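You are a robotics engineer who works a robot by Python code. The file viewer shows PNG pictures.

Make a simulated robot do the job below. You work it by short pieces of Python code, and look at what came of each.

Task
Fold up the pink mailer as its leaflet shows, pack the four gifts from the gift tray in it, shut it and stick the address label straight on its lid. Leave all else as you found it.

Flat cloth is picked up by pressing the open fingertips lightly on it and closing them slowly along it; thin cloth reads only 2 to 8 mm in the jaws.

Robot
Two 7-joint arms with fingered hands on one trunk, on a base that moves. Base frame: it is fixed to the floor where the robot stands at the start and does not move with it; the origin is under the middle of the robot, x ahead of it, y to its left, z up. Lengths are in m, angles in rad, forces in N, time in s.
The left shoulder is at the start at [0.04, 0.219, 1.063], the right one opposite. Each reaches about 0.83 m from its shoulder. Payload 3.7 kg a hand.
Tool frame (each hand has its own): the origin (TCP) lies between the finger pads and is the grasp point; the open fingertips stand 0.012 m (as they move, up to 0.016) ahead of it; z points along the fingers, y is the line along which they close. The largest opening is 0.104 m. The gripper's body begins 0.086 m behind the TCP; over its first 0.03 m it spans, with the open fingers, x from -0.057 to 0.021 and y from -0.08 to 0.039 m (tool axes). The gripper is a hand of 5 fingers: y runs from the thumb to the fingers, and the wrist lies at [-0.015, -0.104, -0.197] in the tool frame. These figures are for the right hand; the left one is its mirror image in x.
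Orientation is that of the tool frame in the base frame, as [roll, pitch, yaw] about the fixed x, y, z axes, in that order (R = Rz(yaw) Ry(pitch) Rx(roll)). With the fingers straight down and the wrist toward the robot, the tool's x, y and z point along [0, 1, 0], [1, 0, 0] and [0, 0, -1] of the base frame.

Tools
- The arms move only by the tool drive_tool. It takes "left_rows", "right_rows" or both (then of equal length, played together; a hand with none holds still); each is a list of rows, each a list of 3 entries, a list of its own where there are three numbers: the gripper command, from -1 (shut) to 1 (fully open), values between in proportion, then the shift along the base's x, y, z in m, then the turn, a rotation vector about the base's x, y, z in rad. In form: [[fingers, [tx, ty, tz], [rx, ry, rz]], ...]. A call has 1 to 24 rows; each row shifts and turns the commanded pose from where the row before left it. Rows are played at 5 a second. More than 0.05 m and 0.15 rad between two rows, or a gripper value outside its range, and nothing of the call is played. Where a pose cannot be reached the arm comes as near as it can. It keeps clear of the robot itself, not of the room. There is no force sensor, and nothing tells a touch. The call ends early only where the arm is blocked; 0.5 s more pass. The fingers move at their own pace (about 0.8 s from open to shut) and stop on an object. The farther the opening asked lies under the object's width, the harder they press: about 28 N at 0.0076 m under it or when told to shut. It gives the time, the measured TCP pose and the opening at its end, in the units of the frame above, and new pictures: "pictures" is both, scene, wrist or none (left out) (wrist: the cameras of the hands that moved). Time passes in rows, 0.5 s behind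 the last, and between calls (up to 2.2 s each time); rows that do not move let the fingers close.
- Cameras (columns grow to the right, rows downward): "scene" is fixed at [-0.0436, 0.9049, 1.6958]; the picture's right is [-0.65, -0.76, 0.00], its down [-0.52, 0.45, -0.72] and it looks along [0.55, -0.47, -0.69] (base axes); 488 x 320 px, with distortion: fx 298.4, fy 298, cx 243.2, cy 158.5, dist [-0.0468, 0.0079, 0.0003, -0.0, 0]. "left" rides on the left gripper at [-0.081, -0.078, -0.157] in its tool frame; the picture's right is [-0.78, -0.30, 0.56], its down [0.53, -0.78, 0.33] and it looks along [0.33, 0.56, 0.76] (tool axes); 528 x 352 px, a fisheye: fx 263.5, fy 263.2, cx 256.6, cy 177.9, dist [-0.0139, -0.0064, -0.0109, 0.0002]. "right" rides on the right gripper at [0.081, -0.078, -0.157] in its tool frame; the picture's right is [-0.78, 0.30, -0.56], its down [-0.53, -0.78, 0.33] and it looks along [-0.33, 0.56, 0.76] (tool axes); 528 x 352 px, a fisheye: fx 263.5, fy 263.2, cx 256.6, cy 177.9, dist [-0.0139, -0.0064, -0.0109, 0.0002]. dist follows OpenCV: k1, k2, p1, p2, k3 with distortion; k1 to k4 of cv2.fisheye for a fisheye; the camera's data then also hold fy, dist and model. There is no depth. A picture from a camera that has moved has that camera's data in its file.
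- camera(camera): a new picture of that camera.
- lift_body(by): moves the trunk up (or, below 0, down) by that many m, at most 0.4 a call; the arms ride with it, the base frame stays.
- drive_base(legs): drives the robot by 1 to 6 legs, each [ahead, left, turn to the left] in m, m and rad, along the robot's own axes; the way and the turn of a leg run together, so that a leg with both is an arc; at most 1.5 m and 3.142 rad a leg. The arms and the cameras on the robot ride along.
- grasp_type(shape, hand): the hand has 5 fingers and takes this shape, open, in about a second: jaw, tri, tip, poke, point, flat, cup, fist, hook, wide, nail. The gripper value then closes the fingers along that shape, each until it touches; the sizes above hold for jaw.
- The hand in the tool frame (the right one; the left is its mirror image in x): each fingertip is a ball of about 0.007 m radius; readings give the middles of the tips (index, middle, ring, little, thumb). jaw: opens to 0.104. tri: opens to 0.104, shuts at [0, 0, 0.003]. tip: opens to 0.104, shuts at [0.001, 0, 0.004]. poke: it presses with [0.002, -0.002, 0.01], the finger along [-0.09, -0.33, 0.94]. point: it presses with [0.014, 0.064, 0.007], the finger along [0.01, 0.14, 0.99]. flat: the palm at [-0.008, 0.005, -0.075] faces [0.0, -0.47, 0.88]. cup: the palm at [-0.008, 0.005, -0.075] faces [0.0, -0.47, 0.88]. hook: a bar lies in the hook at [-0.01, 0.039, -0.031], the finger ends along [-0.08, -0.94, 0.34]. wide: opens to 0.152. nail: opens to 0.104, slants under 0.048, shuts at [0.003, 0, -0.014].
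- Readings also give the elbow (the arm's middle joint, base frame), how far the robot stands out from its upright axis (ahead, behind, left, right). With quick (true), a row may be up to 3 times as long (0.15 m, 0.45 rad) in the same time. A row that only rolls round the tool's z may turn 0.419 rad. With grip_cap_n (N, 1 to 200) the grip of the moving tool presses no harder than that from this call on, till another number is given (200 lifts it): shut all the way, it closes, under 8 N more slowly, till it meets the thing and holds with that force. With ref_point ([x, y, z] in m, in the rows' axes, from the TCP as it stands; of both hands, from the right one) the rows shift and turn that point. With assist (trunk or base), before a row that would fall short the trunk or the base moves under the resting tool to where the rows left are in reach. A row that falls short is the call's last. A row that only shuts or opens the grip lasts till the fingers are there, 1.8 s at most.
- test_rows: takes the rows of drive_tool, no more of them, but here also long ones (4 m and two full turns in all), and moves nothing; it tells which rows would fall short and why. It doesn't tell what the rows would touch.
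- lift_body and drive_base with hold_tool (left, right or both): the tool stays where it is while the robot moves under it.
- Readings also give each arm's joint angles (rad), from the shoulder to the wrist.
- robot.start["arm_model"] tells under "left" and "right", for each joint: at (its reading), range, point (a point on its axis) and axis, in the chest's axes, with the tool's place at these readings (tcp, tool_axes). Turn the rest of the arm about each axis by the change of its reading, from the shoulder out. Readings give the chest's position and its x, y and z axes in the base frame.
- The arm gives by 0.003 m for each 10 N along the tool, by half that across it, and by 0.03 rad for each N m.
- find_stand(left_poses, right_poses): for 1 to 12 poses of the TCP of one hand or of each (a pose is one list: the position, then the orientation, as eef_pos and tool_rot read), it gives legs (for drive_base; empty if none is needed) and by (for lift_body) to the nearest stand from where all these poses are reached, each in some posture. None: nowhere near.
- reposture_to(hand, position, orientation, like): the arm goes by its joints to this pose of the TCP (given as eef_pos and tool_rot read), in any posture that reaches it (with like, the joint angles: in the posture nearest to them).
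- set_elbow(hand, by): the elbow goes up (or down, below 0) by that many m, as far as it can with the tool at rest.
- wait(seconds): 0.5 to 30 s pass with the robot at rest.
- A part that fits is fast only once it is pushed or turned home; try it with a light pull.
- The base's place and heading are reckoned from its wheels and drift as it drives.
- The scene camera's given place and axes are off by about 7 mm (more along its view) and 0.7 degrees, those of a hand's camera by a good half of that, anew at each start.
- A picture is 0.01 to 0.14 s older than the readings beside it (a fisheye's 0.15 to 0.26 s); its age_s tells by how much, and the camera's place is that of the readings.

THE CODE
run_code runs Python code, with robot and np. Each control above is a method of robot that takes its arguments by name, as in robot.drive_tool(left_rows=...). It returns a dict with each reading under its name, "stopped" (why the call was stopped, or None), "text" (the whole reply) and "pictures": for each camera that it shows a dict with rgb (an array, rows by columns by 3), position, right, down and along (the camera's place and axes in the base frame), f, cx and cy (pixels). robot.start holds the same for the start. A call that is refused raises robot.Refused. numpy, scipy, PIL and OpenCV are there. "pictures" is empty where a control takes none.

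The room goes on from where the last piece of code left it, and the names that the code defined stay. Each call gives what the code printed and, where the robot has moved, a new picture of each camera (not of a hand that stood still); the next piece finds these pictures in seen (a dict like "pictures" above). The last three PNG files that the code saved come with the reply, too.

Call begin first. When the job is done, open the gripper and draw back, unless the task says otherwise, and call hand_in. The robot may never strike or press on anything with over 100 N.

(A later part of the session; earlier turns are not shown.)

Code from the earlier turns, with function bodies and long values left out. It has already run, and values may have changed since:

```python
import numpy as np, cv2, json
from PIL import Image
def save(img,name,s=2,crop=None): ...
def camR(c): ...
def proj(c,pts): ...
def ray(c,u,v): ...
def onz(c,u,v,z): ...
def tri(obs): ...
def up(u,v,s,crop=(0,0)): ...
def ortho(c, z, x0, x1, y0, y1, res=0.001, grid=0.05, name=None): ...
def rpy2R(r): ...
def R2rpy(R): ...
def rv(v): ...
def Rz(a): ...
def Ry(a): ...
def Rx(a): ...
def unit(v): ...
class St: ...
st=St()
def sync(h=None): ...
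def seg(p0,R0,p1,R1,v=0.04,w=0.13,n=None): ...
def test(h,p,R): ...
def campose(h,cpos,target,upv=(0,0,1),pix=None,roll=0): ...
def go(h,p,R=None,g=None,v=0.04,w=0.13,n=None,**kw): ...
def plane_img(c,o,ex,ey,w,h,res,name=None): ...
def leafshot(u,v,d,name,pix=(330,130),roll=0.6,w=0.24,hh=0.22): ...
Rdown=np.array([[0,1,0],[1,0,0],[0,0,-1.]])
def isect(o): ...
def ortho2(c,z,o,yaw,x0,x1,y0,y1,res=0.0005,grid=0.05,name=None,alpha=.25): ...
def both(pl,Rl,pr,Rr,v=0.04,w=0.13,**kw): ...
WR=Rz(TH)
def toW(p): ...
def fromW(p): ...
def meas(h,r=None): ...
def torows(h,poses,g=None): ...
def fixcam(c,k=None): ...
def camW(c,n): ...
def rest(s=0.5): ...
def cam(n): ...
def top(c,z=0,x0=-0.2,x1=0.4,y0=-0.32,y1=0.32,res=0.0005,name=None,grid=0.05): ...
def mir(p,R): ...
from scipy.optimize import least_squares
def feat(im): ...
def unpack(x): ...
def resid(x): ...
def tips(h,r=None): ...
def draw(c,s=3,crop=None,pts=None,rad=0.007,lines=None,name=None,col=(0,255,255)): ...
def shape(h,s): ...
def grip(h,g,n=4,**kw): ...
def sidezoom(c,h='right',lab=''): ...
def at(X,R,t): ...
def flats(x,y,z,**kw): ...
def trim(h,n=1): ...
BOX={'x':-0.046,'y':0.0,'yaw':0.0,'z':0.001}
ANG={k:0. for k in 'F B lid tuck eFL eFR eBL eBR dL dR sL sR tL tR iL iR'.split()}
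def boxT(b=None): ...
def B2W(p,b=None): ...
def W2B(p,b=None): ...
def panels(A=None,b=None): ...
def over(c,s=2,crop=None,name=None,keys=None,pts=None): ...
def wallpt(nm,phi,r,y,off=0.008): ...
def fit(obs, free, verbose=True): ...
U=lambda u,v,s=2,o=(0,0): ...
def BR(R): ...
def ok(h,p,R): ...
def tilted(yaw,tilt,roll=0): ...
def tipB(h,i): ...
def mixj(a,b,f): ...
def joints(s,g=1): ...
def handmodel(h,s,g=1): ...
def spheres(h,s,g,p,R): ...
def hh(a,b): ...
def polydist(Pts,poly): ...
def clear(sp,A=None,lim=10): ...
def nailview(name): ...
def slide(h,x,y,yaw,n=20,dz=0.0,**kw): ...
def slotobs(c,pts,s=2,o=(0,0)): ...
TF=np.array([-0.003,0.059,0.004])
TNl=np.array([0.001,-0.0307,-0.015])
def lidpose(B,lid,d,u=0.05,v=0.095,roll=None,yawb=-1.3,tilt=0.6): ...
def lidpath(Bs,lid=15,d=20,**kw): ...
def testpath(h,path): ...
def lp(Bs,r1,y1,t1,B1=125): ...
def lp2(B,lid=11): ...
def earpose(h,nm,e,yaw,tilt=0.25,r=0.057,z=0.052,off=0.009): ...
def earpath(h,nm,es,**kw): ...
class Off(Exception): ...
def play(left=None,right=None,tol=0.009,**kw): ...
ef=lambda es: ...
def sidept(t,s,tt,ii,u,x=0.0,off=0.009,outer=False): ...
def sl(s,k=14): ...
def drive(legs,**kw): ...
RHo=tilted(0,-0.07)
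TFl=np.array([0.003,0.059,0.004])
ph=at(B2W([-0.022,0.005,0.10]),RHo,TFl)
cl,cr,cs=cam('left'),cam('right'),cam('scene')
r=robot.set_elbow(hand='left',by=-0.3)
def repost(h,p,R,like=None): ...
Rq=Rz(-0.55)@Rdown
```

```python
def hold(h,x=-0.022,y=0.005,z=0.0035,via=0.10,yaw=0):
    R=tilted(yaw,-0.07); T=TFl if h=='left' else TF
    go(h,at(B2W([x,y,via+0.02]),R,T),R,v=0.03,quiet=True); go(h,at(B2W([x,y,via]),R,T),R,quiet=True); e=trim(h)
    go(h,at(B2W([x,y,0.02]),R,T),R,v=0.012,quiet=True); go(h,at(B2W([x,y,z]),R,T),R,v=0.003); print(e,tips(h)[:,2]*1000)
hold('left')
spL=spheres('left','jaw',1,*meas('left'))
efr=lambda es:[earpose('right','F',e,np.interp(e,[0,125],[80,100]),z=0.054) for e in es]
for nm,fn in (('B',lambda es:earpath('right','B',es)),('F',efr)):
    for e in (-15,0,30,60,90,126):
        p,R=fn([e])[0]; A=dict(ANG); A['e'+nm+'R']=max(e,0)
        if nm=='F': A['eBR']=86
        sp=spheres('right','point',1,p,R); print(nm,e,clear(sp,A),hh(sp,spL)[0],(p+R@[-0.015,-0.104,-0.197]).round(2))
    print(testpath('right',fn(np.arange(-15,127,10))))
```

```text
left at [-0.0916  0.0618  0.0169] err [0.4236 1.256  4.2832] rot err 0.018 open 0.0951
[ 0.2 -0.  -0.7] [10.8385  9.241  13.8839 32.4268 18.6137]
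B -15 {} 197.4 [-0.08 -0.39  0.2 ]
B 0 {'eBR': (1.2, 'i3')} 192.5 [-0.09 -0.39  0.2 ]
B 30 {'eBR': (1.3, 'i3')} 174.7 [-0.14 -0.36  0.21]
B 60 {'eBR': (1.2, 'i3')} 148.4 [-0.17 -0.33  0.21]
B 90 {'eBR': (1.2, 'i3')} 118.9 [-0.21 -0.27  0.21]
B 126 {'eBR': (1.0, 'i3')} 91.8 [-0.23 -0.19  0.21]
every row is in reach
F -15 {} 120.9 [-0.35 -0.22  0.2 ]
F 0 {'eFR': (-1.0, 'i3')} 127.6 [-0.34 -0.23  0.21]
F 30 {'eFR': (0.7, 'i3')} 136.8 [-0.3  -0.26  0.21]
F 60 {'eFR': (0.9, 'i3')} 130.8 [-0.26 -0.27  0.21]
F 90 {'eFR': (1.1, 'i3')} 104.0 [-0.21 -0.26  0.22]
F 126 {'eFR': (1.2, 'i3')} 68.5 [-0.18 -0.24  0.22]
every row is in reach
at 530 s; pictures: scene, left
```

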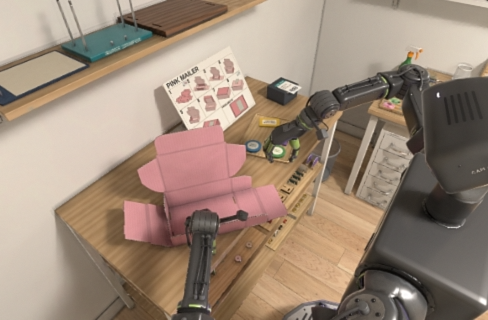

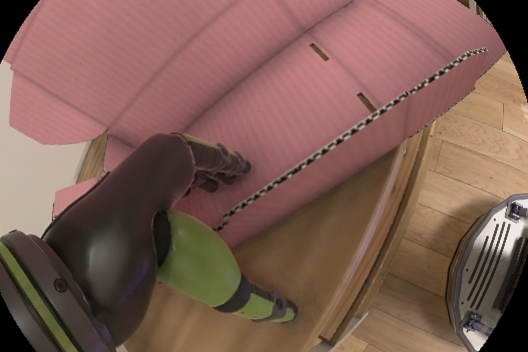

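```python
outR=B2W([0,-1,0])-B2W([0,0,0])
shape('right','point')
p,R=earpath('right','B',[-14])[0]
go('right',p+outR*0.05+[0,0,0.06],R,v=0.025,w=0.1,quiet=True)
go('right',p+outR*0.04,R,v=0.02,quiet=True); print(trim('right')); go('right',p,R,v=0.012,quiet=True)
play(right=earpath('right','B',np.arange(-8,127.1,4.5))); rest(1)
ANG['eBR']=127; cl=cam('left'); a=over(cl,2); print(tipB('right',0))
play(right=earpath('right','B',np.arange(121,64,-6)))
ANG['eBR']=86
go('right',st.cmd['right'][0]+outR*0.05+[0,0,0.05],v=0.015,quiet=True)
p,R=efr([-14])[0]
go('right',p+outR*0.02+[0,0,0.045],R,v=0.025,quiet=True); print(trim('right')); go('right',p+outR*0.02,R,v=0.015,quiet=True); go('right',p,R,v=0.01,quiet=True)
play(right=efr(np.arange(-8,127.1,4.5))); rest(1); print(tipB('right',0))
play(right=efr(np.arange(121,64,-6)))
go('right',st.cmd['right'][0]+outR*0.04+[0,0,0.06],v=0.015,quiet=True); rest()
ANG['eFR']=86; cl=cam('left'); cr=cam('right')
Image.fromarray(np.vstack([over(cl,2),over(cr,2)])).save('a.png')
```

```text
[-0.6 -0.7 -1.7]
right at [-0.1031 -0.118   0.0442] err [-0.8023 -1.0737 -1.2796] rot err 0.007 open 0.0959
[ 33.8 -86.9  59. ]
right at [-0.1098 -0.1842  0.0432] err [ 1.2593 -2.2876 -2.072 ] rot err 0.004 open 0.0962
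Traceback (most recent call last):
  File "code70", line 13, in <module>
    go('right',p+outR*0.02+[0,0,0.045],R,v=0.025,quiet=True); print(trim('right')); go('right',p+outR*0.02,R,v=0.015,quiet=True); go('right',p,R,v=0.01,quiet=True)
    ~~^^^^^^^^^^^^^^^^^^^^^^^^^^^^^^^^^^^^^^^^^^^^^^^^^^^^^^
  File "code5", line 6, in go
    return play(**{h:s},**kw)
  File "code57", line 11, in play
    raise Off(msg)
Off: right off by [ 8.7 -8.1 -1.3] rot 0.014 | right hand out of reach, approached as far as the arm can: row 7 (row 7: joint 4 at its end (1 is at the shoulder); short by 0.009 m and 0.017 rad) / right joints allow a turn about the tool's z of: [0.0, -0.524][1.395, 1.089, -1.819, 2.512, 0.426, -0.796, 1.066]
at 556 s; pictures: scene, right
```

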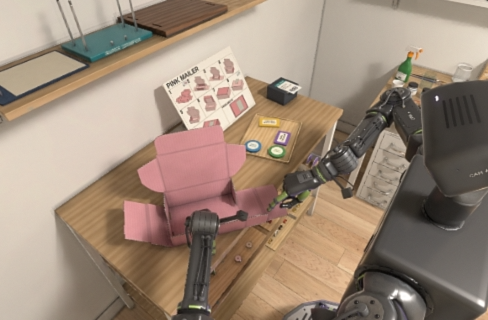

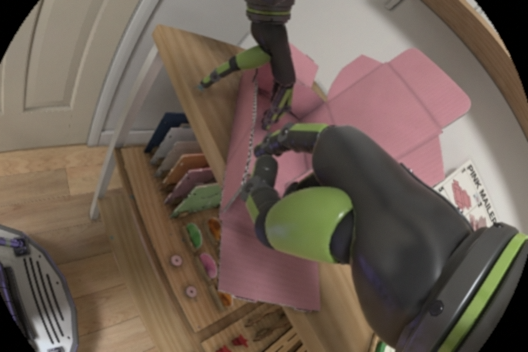

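```python
efr=lambda es:[earpose('right','F',e,100,z=0.054) for e in es]
p,R=efr([-14])[0]
print(testpath('right',[(p+outR*0.02+[0,0,0.04],R),(p+outR*0.02,R)]+efr(np.arange(-14,127,10))))
go('right',p+outR*0.02+[0,0,0.035],R,v=0.02,quiet=True); print(trim('right')); go('right',p+outR*0.02,R,v=0.015,quiet=True); go('right',p,R,v=0.01,quiet=True)
play(right=efr(np.arange(-8,127.1,4.5))); rest(1); print(tipB('right',0))
play(right=efr(np.arange(121,64,-6)))
go('right',st.cmd['right'][0]+outR*0.04+[0,0,0.06],v=0.015,quiet=True); rest()
ANG['eFR']=86; cl=cam('left'); cr=cam('right')
Image.fromarray(np.vstack([over(cl,2),over(cr,2)])).save('a.png')
```

```text
every row is in reach
[ 0.   0.4 -0.7]
right at [-0.1243 -0.0964  0.0518] err [-0.3819  0.0748  1.419 ] rot err 0.002 open 0.0
[-36.  -85.1  66.5]
right at [-0.1614 -0.1398  0.0501] err [-1.3584  1.5901  0.0599] rot err 0.002 open 0.0958
at 578 s; pictures: scene, right, a.png
```

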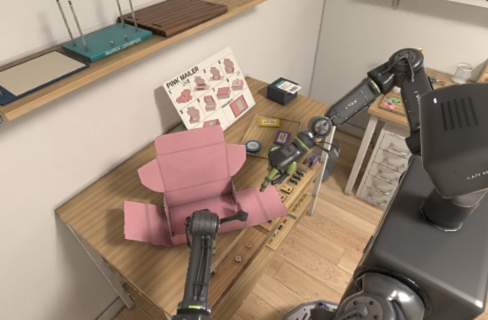

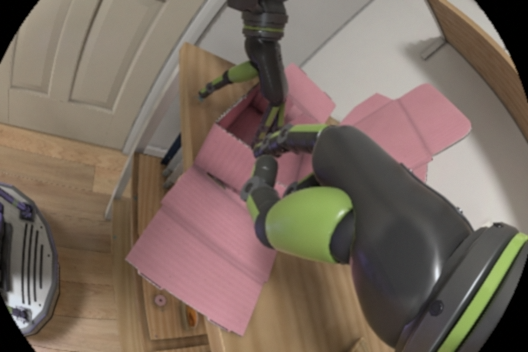

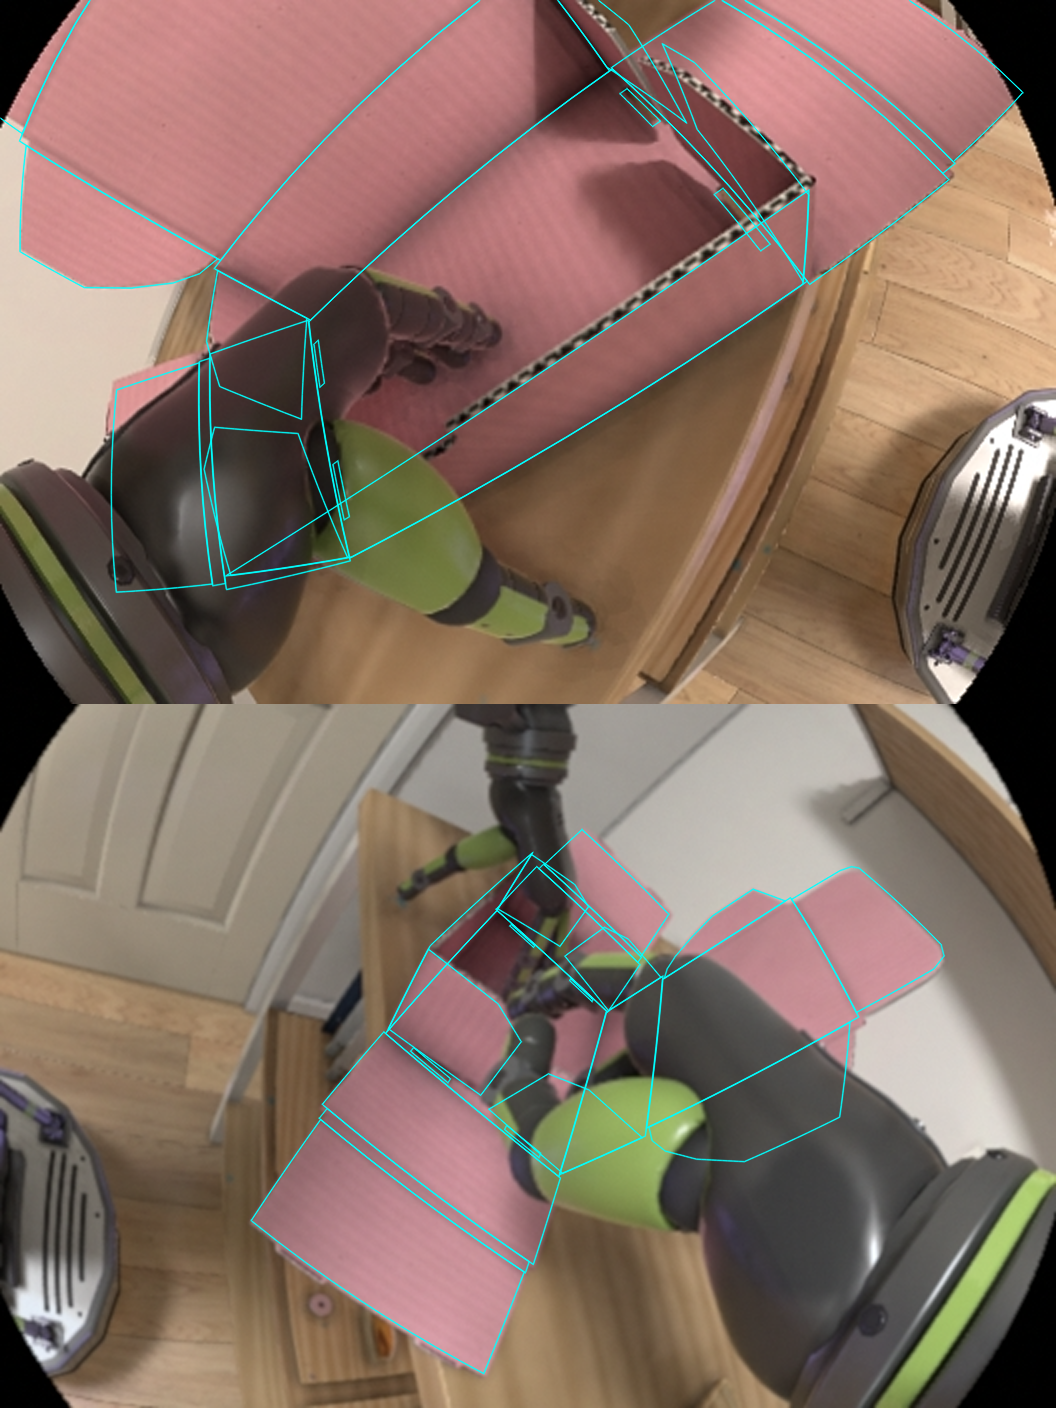

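```python
ANG.update(F=82,eFR=91,eBR=90)
Rs=tilted(np.pi/2,0.55); TNr=np.array([0.001,-0.0307,-0.015])
def sr(s,k=14): f=min(1,s/35); return at(sidept(-1,s,k*f,k*f*0.9,0.056,-0.025),Rs,TNr),Rs
p,R=sr(0); print(sidept(-1,0,0,0,0.056,-0.025))
for s in (0,30,60,90):
    f=min(1,s/35); sp=spheres('right','nail',-0.1,*sr(s)); print(s,clear(sp,dict(ANG,sR=s,tR=14*f,iR=12.6*f)),hh(sp,spL))
t=testpath('right',[(p+outR*0.04+[0,0,0.08],R),(p+outR*0.04,R)]+[sr(s) for s in range(0,91,10)]); print(t)
if t.startswith('every'):
    go('right',p+outR*0.04+[0,0,0.08],R,v=0.025,quiet=True); shape('right','nail'); grip('right',-0.1,6)
    go('right',p+outR*0.04+[0,0,0.02],R,v=0.02,quiet=True); print(trim('right'))
    go('right',p+outR*0.04+[0,0,-0.006],R,v=0.01,quiet=True); go('right',p+[0,0,-0.006],R,v=0.008,quiet=True)
    play(right=[sr(s) for s in np.arange(0,71,2.5)]); rest()
    ANG.update(sR=70,tR=14,iR=12.6); cl=cam('left'); cr=cam('right')
    Image.fromarray(np.vstack([over(cl,2),over(cr,2)])).save('a.png')
```

```text
[-0.2025 -0.1796 -0.008 ]
0 {'iR': (0.8, 't3')} (np.float64(169.3), 'i2', 'i1')
30 {'iR': (0.7, 't3')} (np.float64(126.5), 'i1', 'camera')
60 {'iR': (0.7, 't3')} (np.float64(101.0), 'i2', 'camera')
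90 {'iR': (0.8, 't3')} (np.float64(62.9), 'i3', 'palm')
every row is in reach
[-0.4  0.2  0. ]
right at [-0.116  -0.0664  0.1391] err [-0.7302 -1.4842 -0.2825] rot err 0.004 open 0.0446
at 598 s; pictures: scene, right, a.png
```

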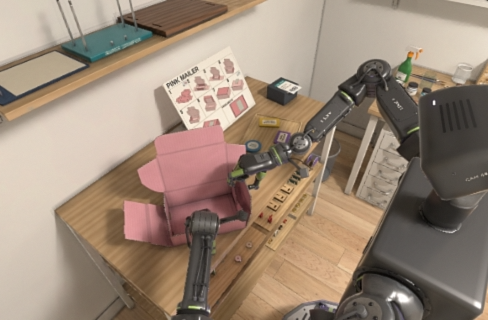

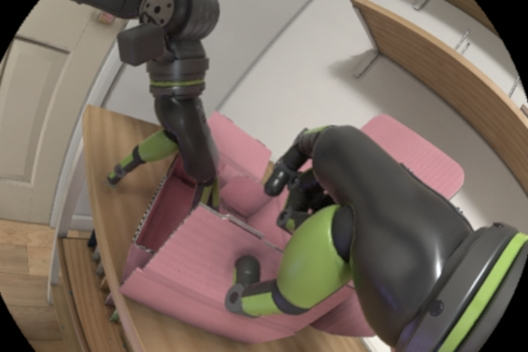

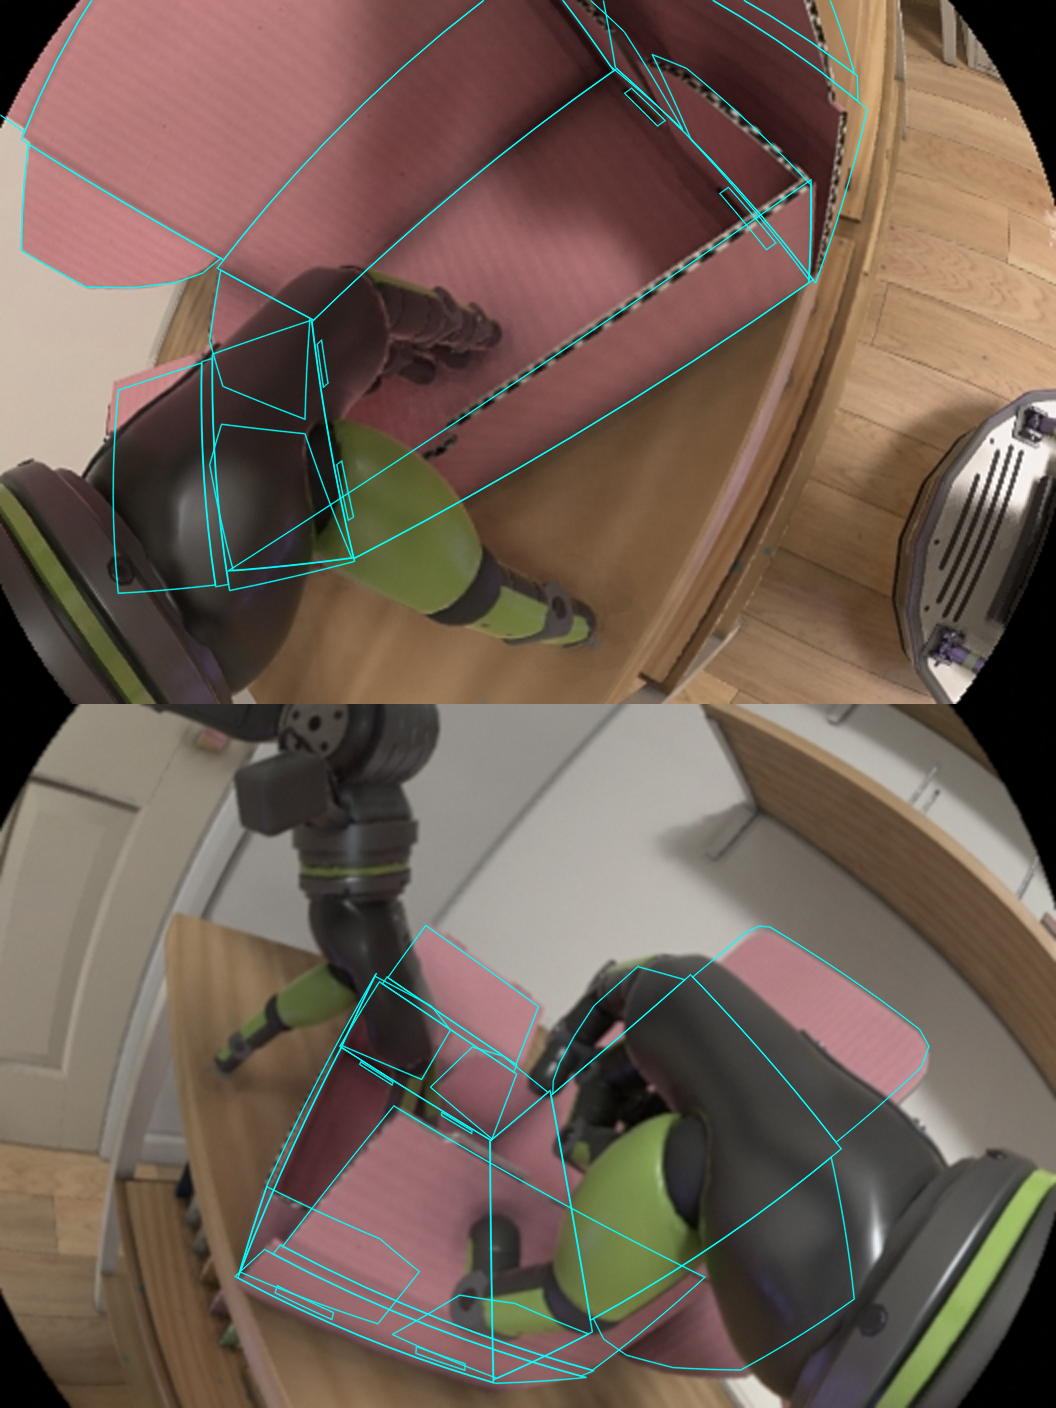

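```python
play(right=[sr(s) for s in np.arange(72.5,90.1,2.5)]); rest(1)
ANG.update(sR=90,tR=14,iR=12.6); cl=cam('left'); cr=cam('right'); cs=cam('scene')
Image.fromarray(np.vstack([over(cl,2),over(cr,2)])).save('a.png'); save(cl['rgb'],'b.png',5,(260,0,460,170))
```

```text
right at [-0.0884 -0.0273  0.1392] err [-1.8881 -0.767  -1.9086] rot err 0.004 open 0.0458
at 603 s; pictures: scene, right, a.png, b.png
```

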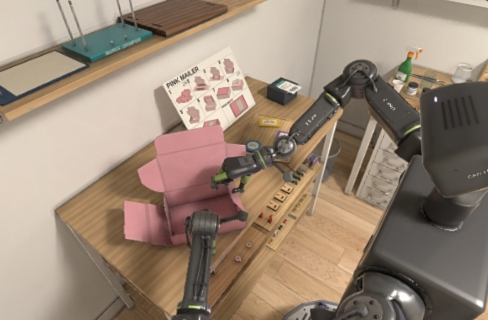

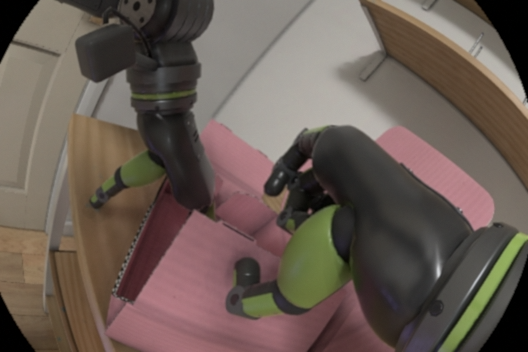

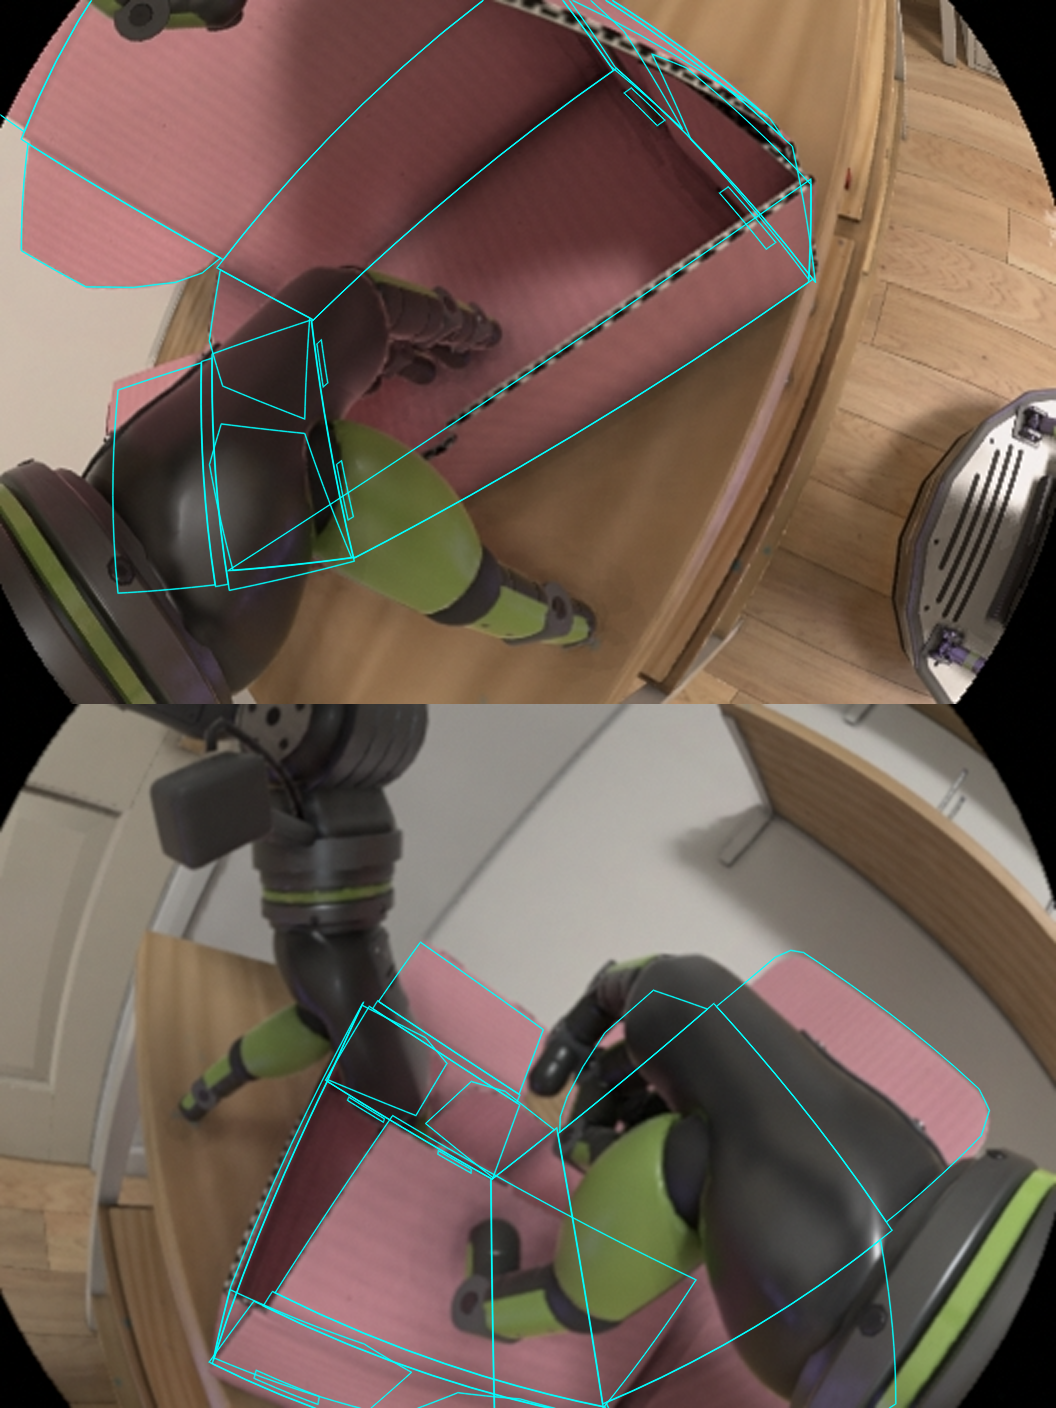

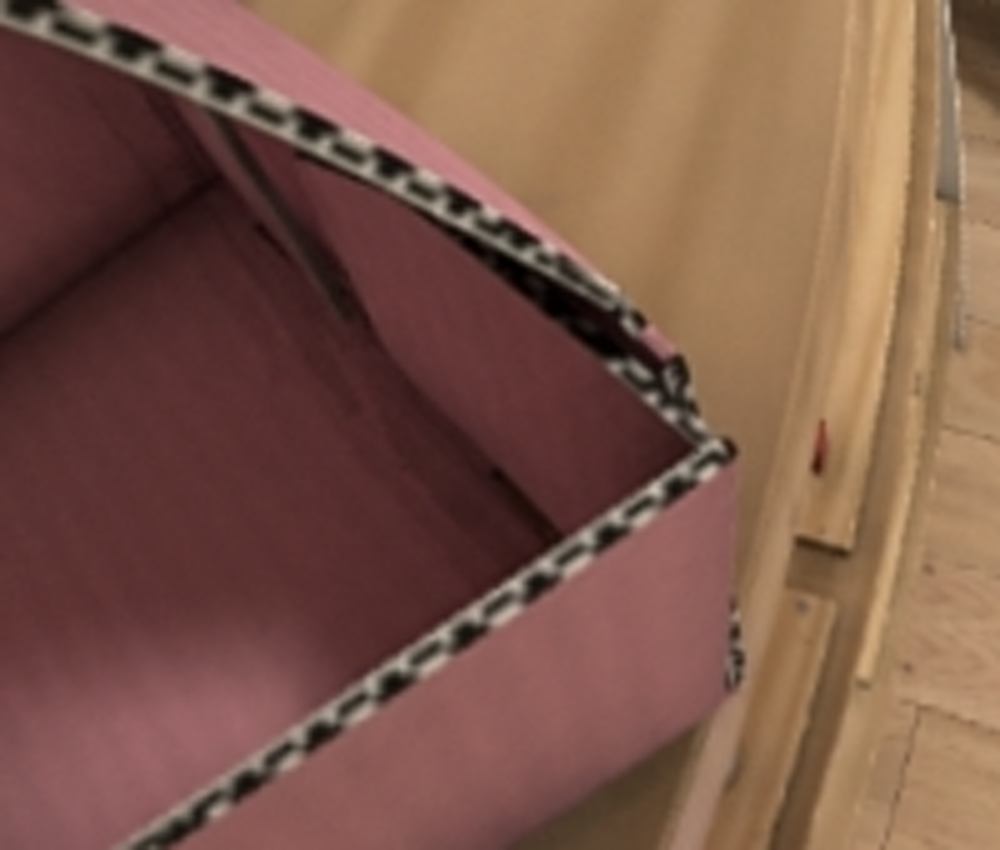

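```python
play(right=[sr(s,14*(s-45)/45) for s in np.arange(87,44,-3)],quiet=True); rest()
ANG.update(sR=56,tR=3,iR=3); cr=cam('right'); a=over(cr,2)
go('right',st.cmd['right'][0]+outR*0.07+[0,0,0.02],v=0.015,quiet=True)
go('right',[-0.2,-0.28,0.2],Rz(0.6)@Rdown,v=0.025,quiet=True)
go('left',st.cmd['left'][0]+[0,0,0.03],v=0.01,quiet=True)
go('left',B2W([-0.080,0.0,0.042]),tilted(0,0),v=0.01,quiet=True); print(trim('left'))
grip('left',0,4); grip('left',-1,6,grip_cap_n=15)
slide('left',-0.05,-0.02,0,n=22); rest()
grip('left',-0.1,5)
go('left',st.cmd['left'][0]+[0,0,0.09],v=0.015,quiet=True); go('left',[-0.17,0.16,0.19],Rz(-0.5)@Rdown,v=0.025,quiet=True); rest()
cl=cam('left'); cr=cam('right')
Image.fromarray(np.vstack([over(cl,2),over(cr,2)])).save('a.png')
```

```text
[ 0.7 -1.3 -0.2]
left at [-0.1286 -0.022   0.0444] err [ 1.4354 -2.0169  1.4   ] rot err 0.006 open 0.0
at 637 s; pictures: scene, right, left, a.png
```

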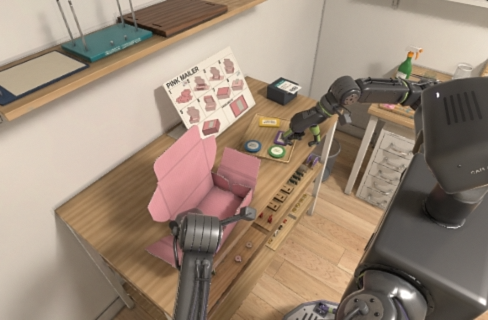

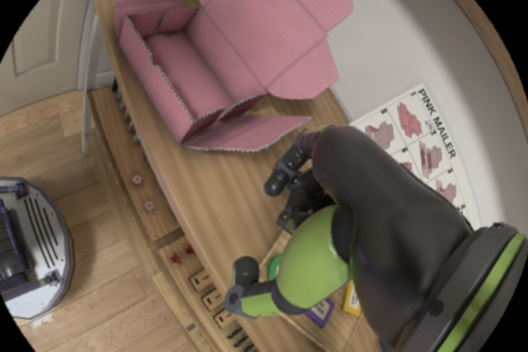

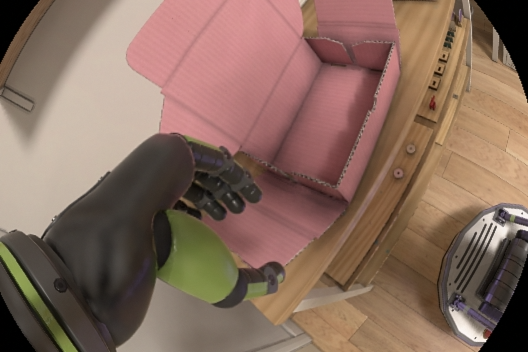

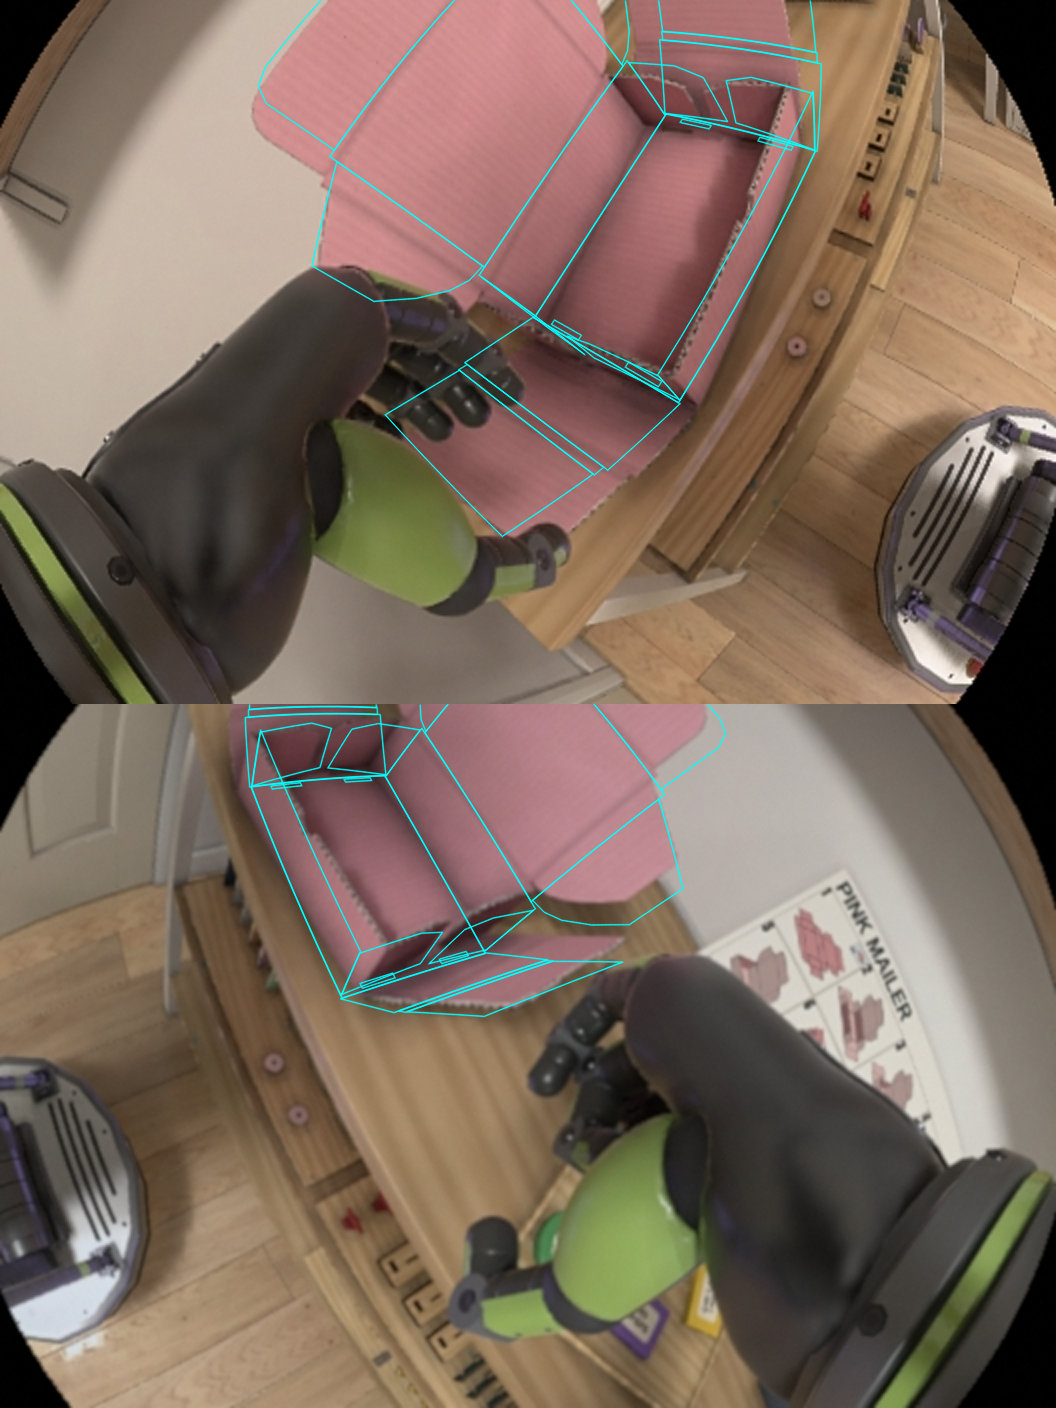

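```python
from scipy.ndimage import map_coordinates, distance_transform_edt as edt
def pinkmask(c):
    f=cv2.GaussianBlur(c['rgb'].astype(np.float32),(0,0),0.6)+1
    m=((f[...,0]/f[...,1]>1.22)&(f[...,2]/f[...,1]>0.93)).astype(np.uint8)
    return cv2.morphologyEx(m,cv2.MORPH_CLOSE,np.ones((5,5),np.uint8))>0
def handmask(c):
    m=np.zeros(c['rgb'].shape[:2],np.uint8)
    for h in('left','right'):
        p,R=meas(h); Pt,rad,nm=spheres(h,st.last[h+'_shape'] if st.last[h+'_shape'] in('jaw','tip','tri','nail','poke','point','fist','flat') else 'jaw',st.grip[h],p,R)
        el=toW(st.last[h+'_elbow']); w=Pt[0]; sh=toW(st.last['chest position'])+[0.04,0.219 if h=='left' else -0.219,0]
        Pt=np.vstack([Pt,np.linspace(w,el,12),np.linspace(el,sh,12)]); rad=np.r_[rad,np.full(24,0.055)]; nm=nm+['arm']*24
        for q,r_,n in zip(Pt,rad,nm):
            if h==c['name'] and n in('camera','stalk'): continue
            u=proj(c,q); d=np.linalg.norm(q-c['position'])
            if abs(u).max()<2000: cv2.circle(m,(int(u[0]),int(u[1])),int(np.arcsin(min(.95,(r_+0.004)/d))*c['f']*1.1+3),1,-1)
    m[:4]=1;m[-4:]=1;m[:,:4]=1;m[:,-4:]=1
    if c['model']=='fisheye':
        Y,X=np.mgrid[:m.shape[0],:m.shape[1]]; m[np.hypot(X-c['cx'],Y-c['cy'])>262]=1
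    return m>0
def edgepts(Pn,n=6):
    out=[]
    for k,v in Pn.items():
        if k.startswith('slot'): continue
        for a,b in zip(v[:-1],v[1:]): out.append(a+(b-a)*((np.arange(n)+.5)/n)[:,None])
    return np.vstack(out)
def silhouette(c,Pn,s=2):
    m=np.zeros((c['rgb'].shape[0]*s,c['rgb'].shape[1]*s),np.uint8)
    for k,v in Pn.items():
        if k.startswith('slot'): continue
        u=proj(c,np.vstack([np.linspace(a,b,8,endpoint=False) for a,b in zip(v[:-1],v[1:])])); u=u[u[:,0]>-5000]
        if len(u)>2: cv2.fillPoly(m,[np.round(((u+.5)*s-.5)*8).astype(np.int32)],1,cv2.LINE_8,3)
    return cv2.morphologyEx(m,cv2.MORPH_CLOSE,np.ones((9,9),np.uint8))>0
def autofit(cams,free,it=5,sig=12):
    D=[]
    for c in cams:
        pm=pinkmask(c); sd=np.where(pm,-edt(pm)+.5,edt(~pm)-.5); D.append((c,sd,c.setdefault('hm',handmask(c))))
    get=lambda:np.array([BOX[k]*1000 if k in('x','y','z') else np.degrees(BOX[k]) if k=='yaw' else ANG[k] for k in free],float)
    def setp(x):
        for k,v in zip(free,x):
            if k in('x','y','z'): BOX[k]=v/1000
            elif k=='yaw': BOX[k]=np.radians(v)
            else: ANG[k]=float(v)
    x0=get()
    for i in range(it):
        Pn=panels(); E=edgepts(Pn); sel=[]
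        for c,sd,hm in D:
            u=proj(c,E); ok_=(u[:,0]>1)&(u[:,1]>1)&(u[:,0]<hm.shape[1]-2)&(u[:,1]<hm.shape[0]-2); ui=np.round(u).astype(int); ui[~ok_]=0
            ds=edt(silhouette(c,Pn)); u2=np.round((u+.5)*2-.5).astype(int); u2[~ok_]=0
            sel.append(ok_&~hm[ui[:,1],ui[:,0]]&(ds[u2[:,1],u2[:,0]]<2.5))
        def f(x):
            setp(x); E=edgepts(panels()); o=[]
            for (c,sd,hm),s_ in zip(D,sel):
                u=proj(c,E[s_]); o.append(map_coordinates(sd,[u[:,1],u[:,0]],order=1,mode='nearest')+0.3)
            return np.r_[np.concatenate(o),(x-x0)/sig]
        s=least_squares(f,get(),loss='cauchy',f_scale=[6,4,2,1.5,1][min(i,4)],diff_step=None,x_scale=1.0,max_nfev=25); setp(s.x)
    print({k:round(float(v),1) for k,v in zip(free,s.x)},'n',[int(q.sum()) for q in sel],'med',np.median(abs(s.fun)).round(2))
def look(free=None,names=('left','right','scene'),show=('left','right'),name='a.png',s=2):
    global cl,cr,cs
    cl,cr,cs=cam('left'),cam('right'),cam('scene'); C={'left':cl,'right':cr,'scene':cs}
    if free: autofit([C[n] for n in names],free)
    if show: Image.fromarray(np.vstack([over(C[n],s) for n in show])).save(name)
BOX['yaw']=np.radians(6); BOX['y']=-0.01
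look(['x','y','yaw','B','lid','tuck','dL','dR','F','sL','sR','tL','tR'])
```

```text
{'x': -50.1, 'y': -12.4, 'yaw': 7.0, 'B': 86.0, 'lid': -1.6, 'tuck': 6.5, 'dL': 11.6, 'dR': -2.4, 'F': 81.9, 'sL': 39.8, 'sR': 57.7, 'tL': -5.9, 'tR': -0.0} n [111, 120, 152] med 0.53
at 637 s; pictures: a.png
```

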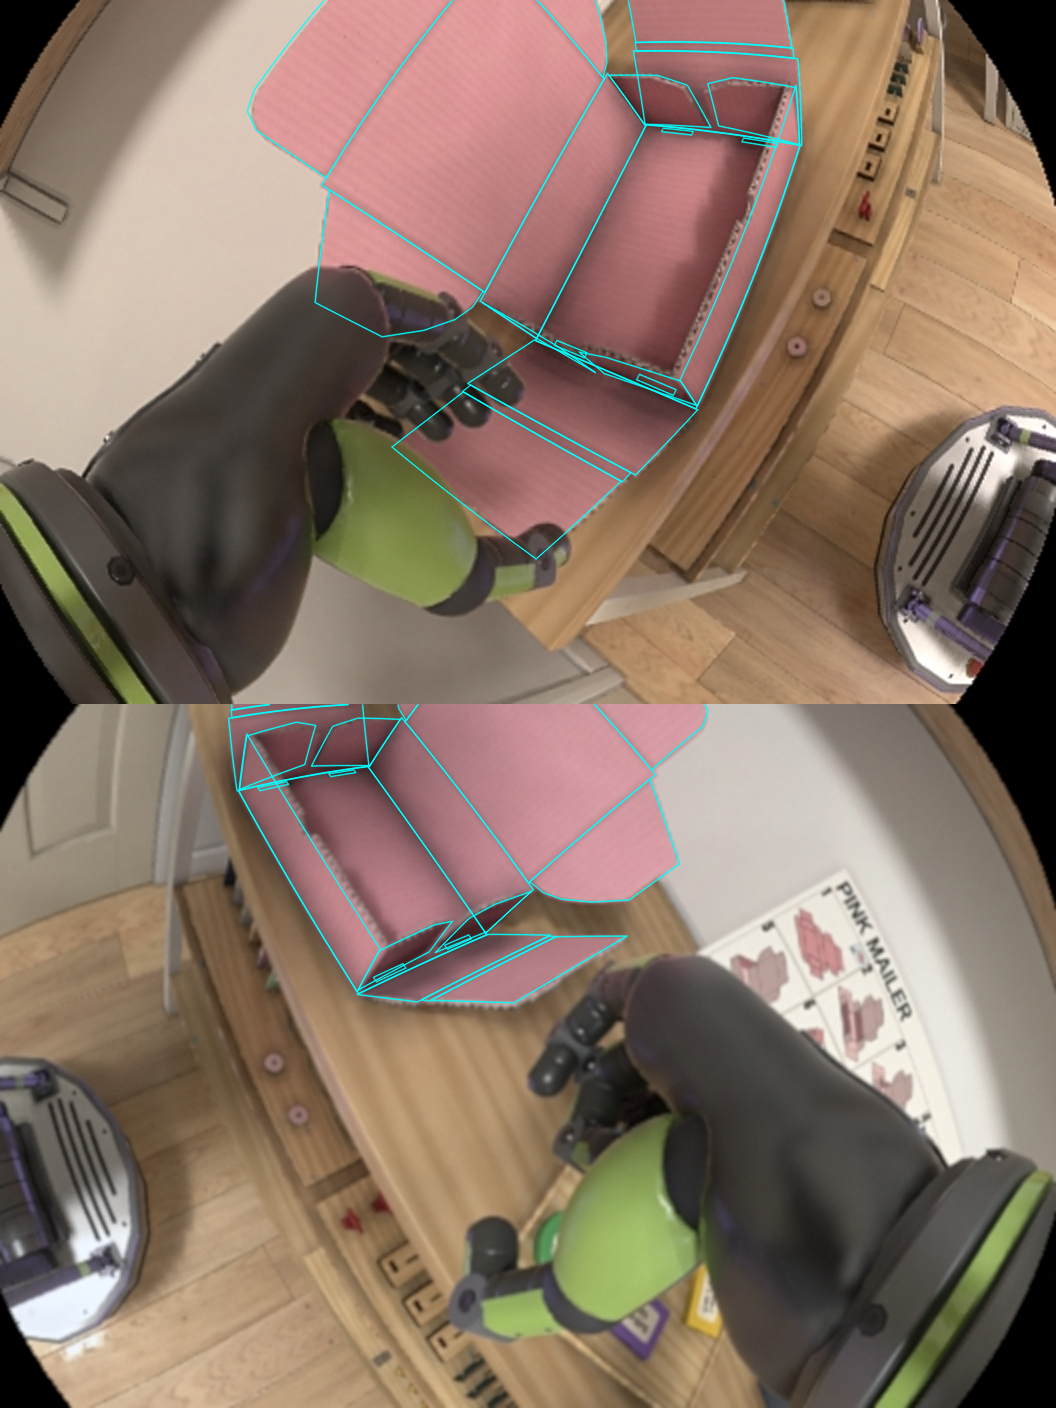

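```python
ANG.update(sL=36,tL=1,iL=1,F=85,dL=6,dR=0,tuck=2,lid=-1,B=86)
shape('right','jaw')
hold('right',y=-0.028,via=0.11)
spR=spheres('right','jaw',1,*meas('right')); print(clear(spR))
out=B2W([0,1,0])-B2W([0,0,0]); outR=-out
Rs=tilted(-np.pi/2,0.55)
def sl(s): f=np.interp(s,[36,70],[0.05,1]); return at(sidept(1,s,14*f,12.6*f,0.052,-0.015),Rs,TNl),Rs
p,R=sl(26)
print(clear(spheres('left','nail',-0.1,p,R)),clear(spheres('left','nail',-0.1,p+out*0.04,R)),hh(spheres('left','nail',-0.1,*sl(90)),spR))
t=testpath('left',[(p+out*0.05+[0,0,0.08],R),(p+out*0.05,R)]+[sl(s) for s in range(26,91,8)]); print(t)
if t.startswith('every'):
    go('left',p+out*0.05+[0,0,0.09],R,v=0.025,quiet=True); shape('left','nail'); grip('left',-0.1,6)
    go('left',p+out*0.05,R,v=0.02,quiet=True); print(trim('left')); go('left',p,R,v=0.01,quiet=True)
    play(left=[sl(s) for s in np.arange(28,90.1,3.1)]); rest(1)
    ANG.update(sL=90,tL=14,iL=12.6); look()
```

```text
right at [-0.1258 -0.0464  0.0176] err [1.2728 0.5763 4.9832] rot err 0.013 open 0.0949
[-0.5  0.7  2. ] [11.7727 10.4601 14.3096 34.126  19.9718]
{'base': (1.2, 'm3'), 'table': (3.2, 'm3')}
{'iL': (-7.5, 'm2')} {'iL': (-7.4, 'i3')} (np.float64(76.0), 'i2', 'palm')
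every row is in reach
[-0.3 -0.2  1.3]
left at [-0.0749  0.0519  0.1386] err [-0.8435  0.4826  1.068 ] rot err 0.004 open 0.0475
at 664 s; pictures: scene, right, left, a.png
```

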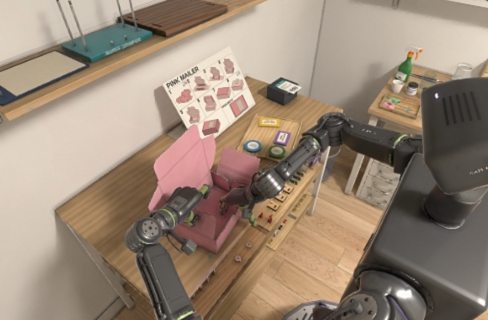

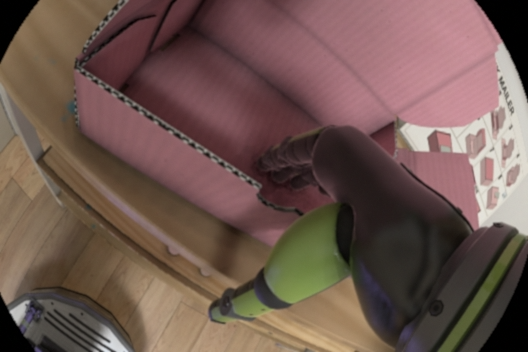

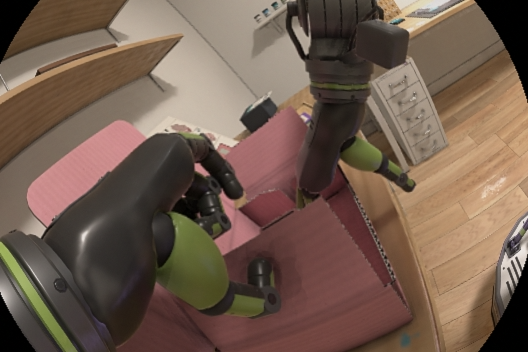

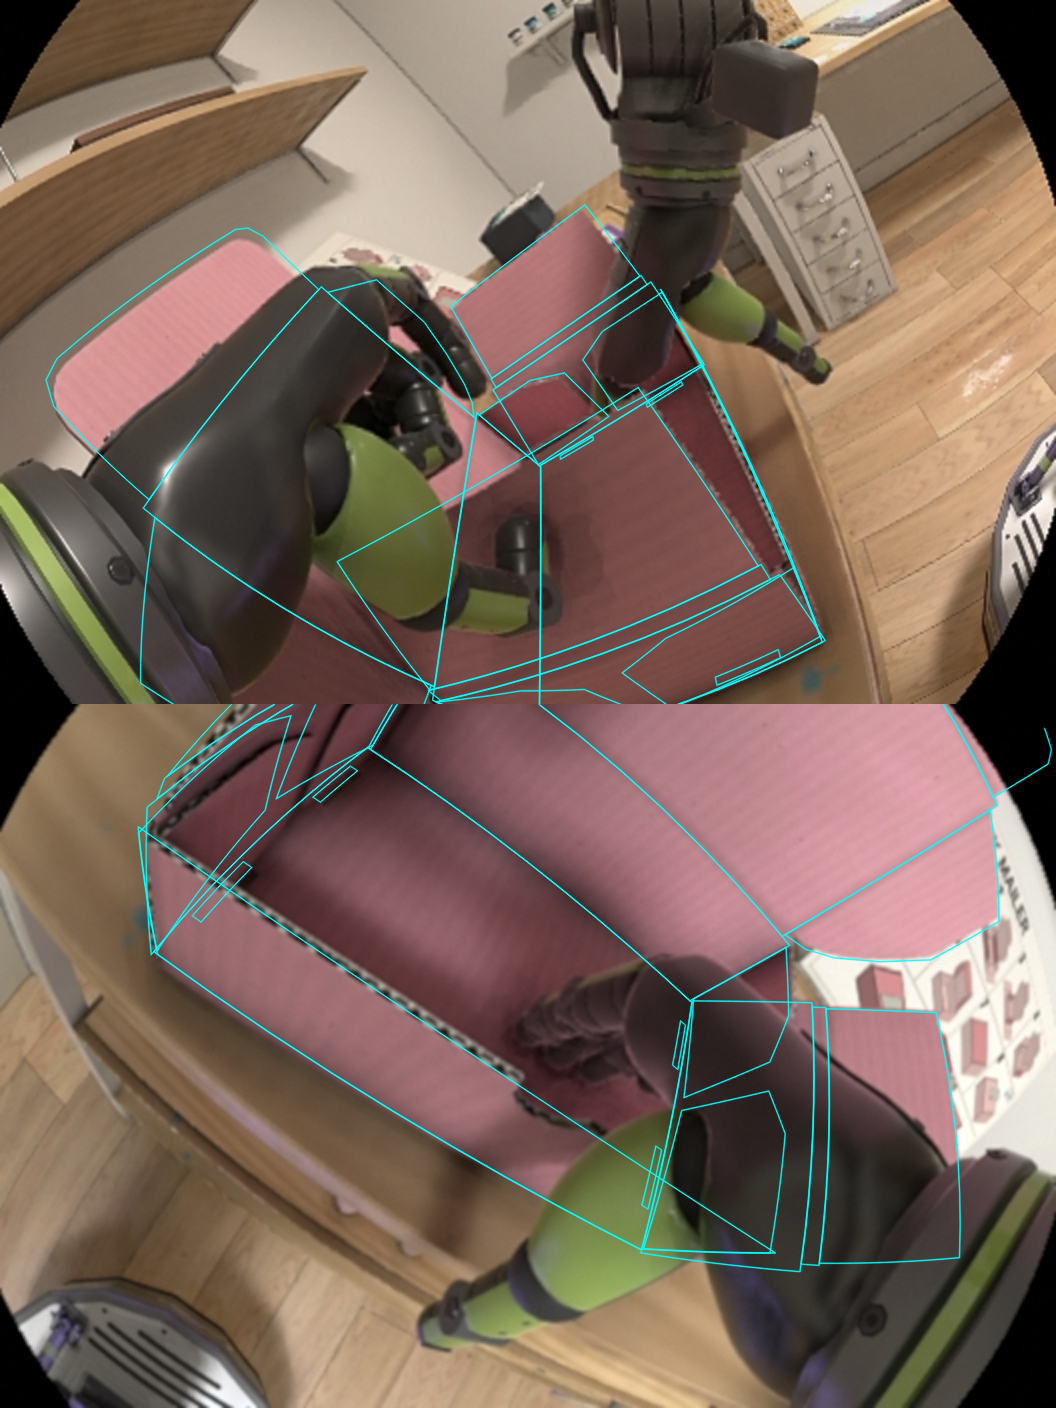

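```python
a=draw(cr,5,(60,0,220,140)); b=over(cr,5,(60,0,220,140))
Image.fromarray(np.hstack([a,b])).save('a.png')
```

```text
at 664 s; pictures: a.png
```

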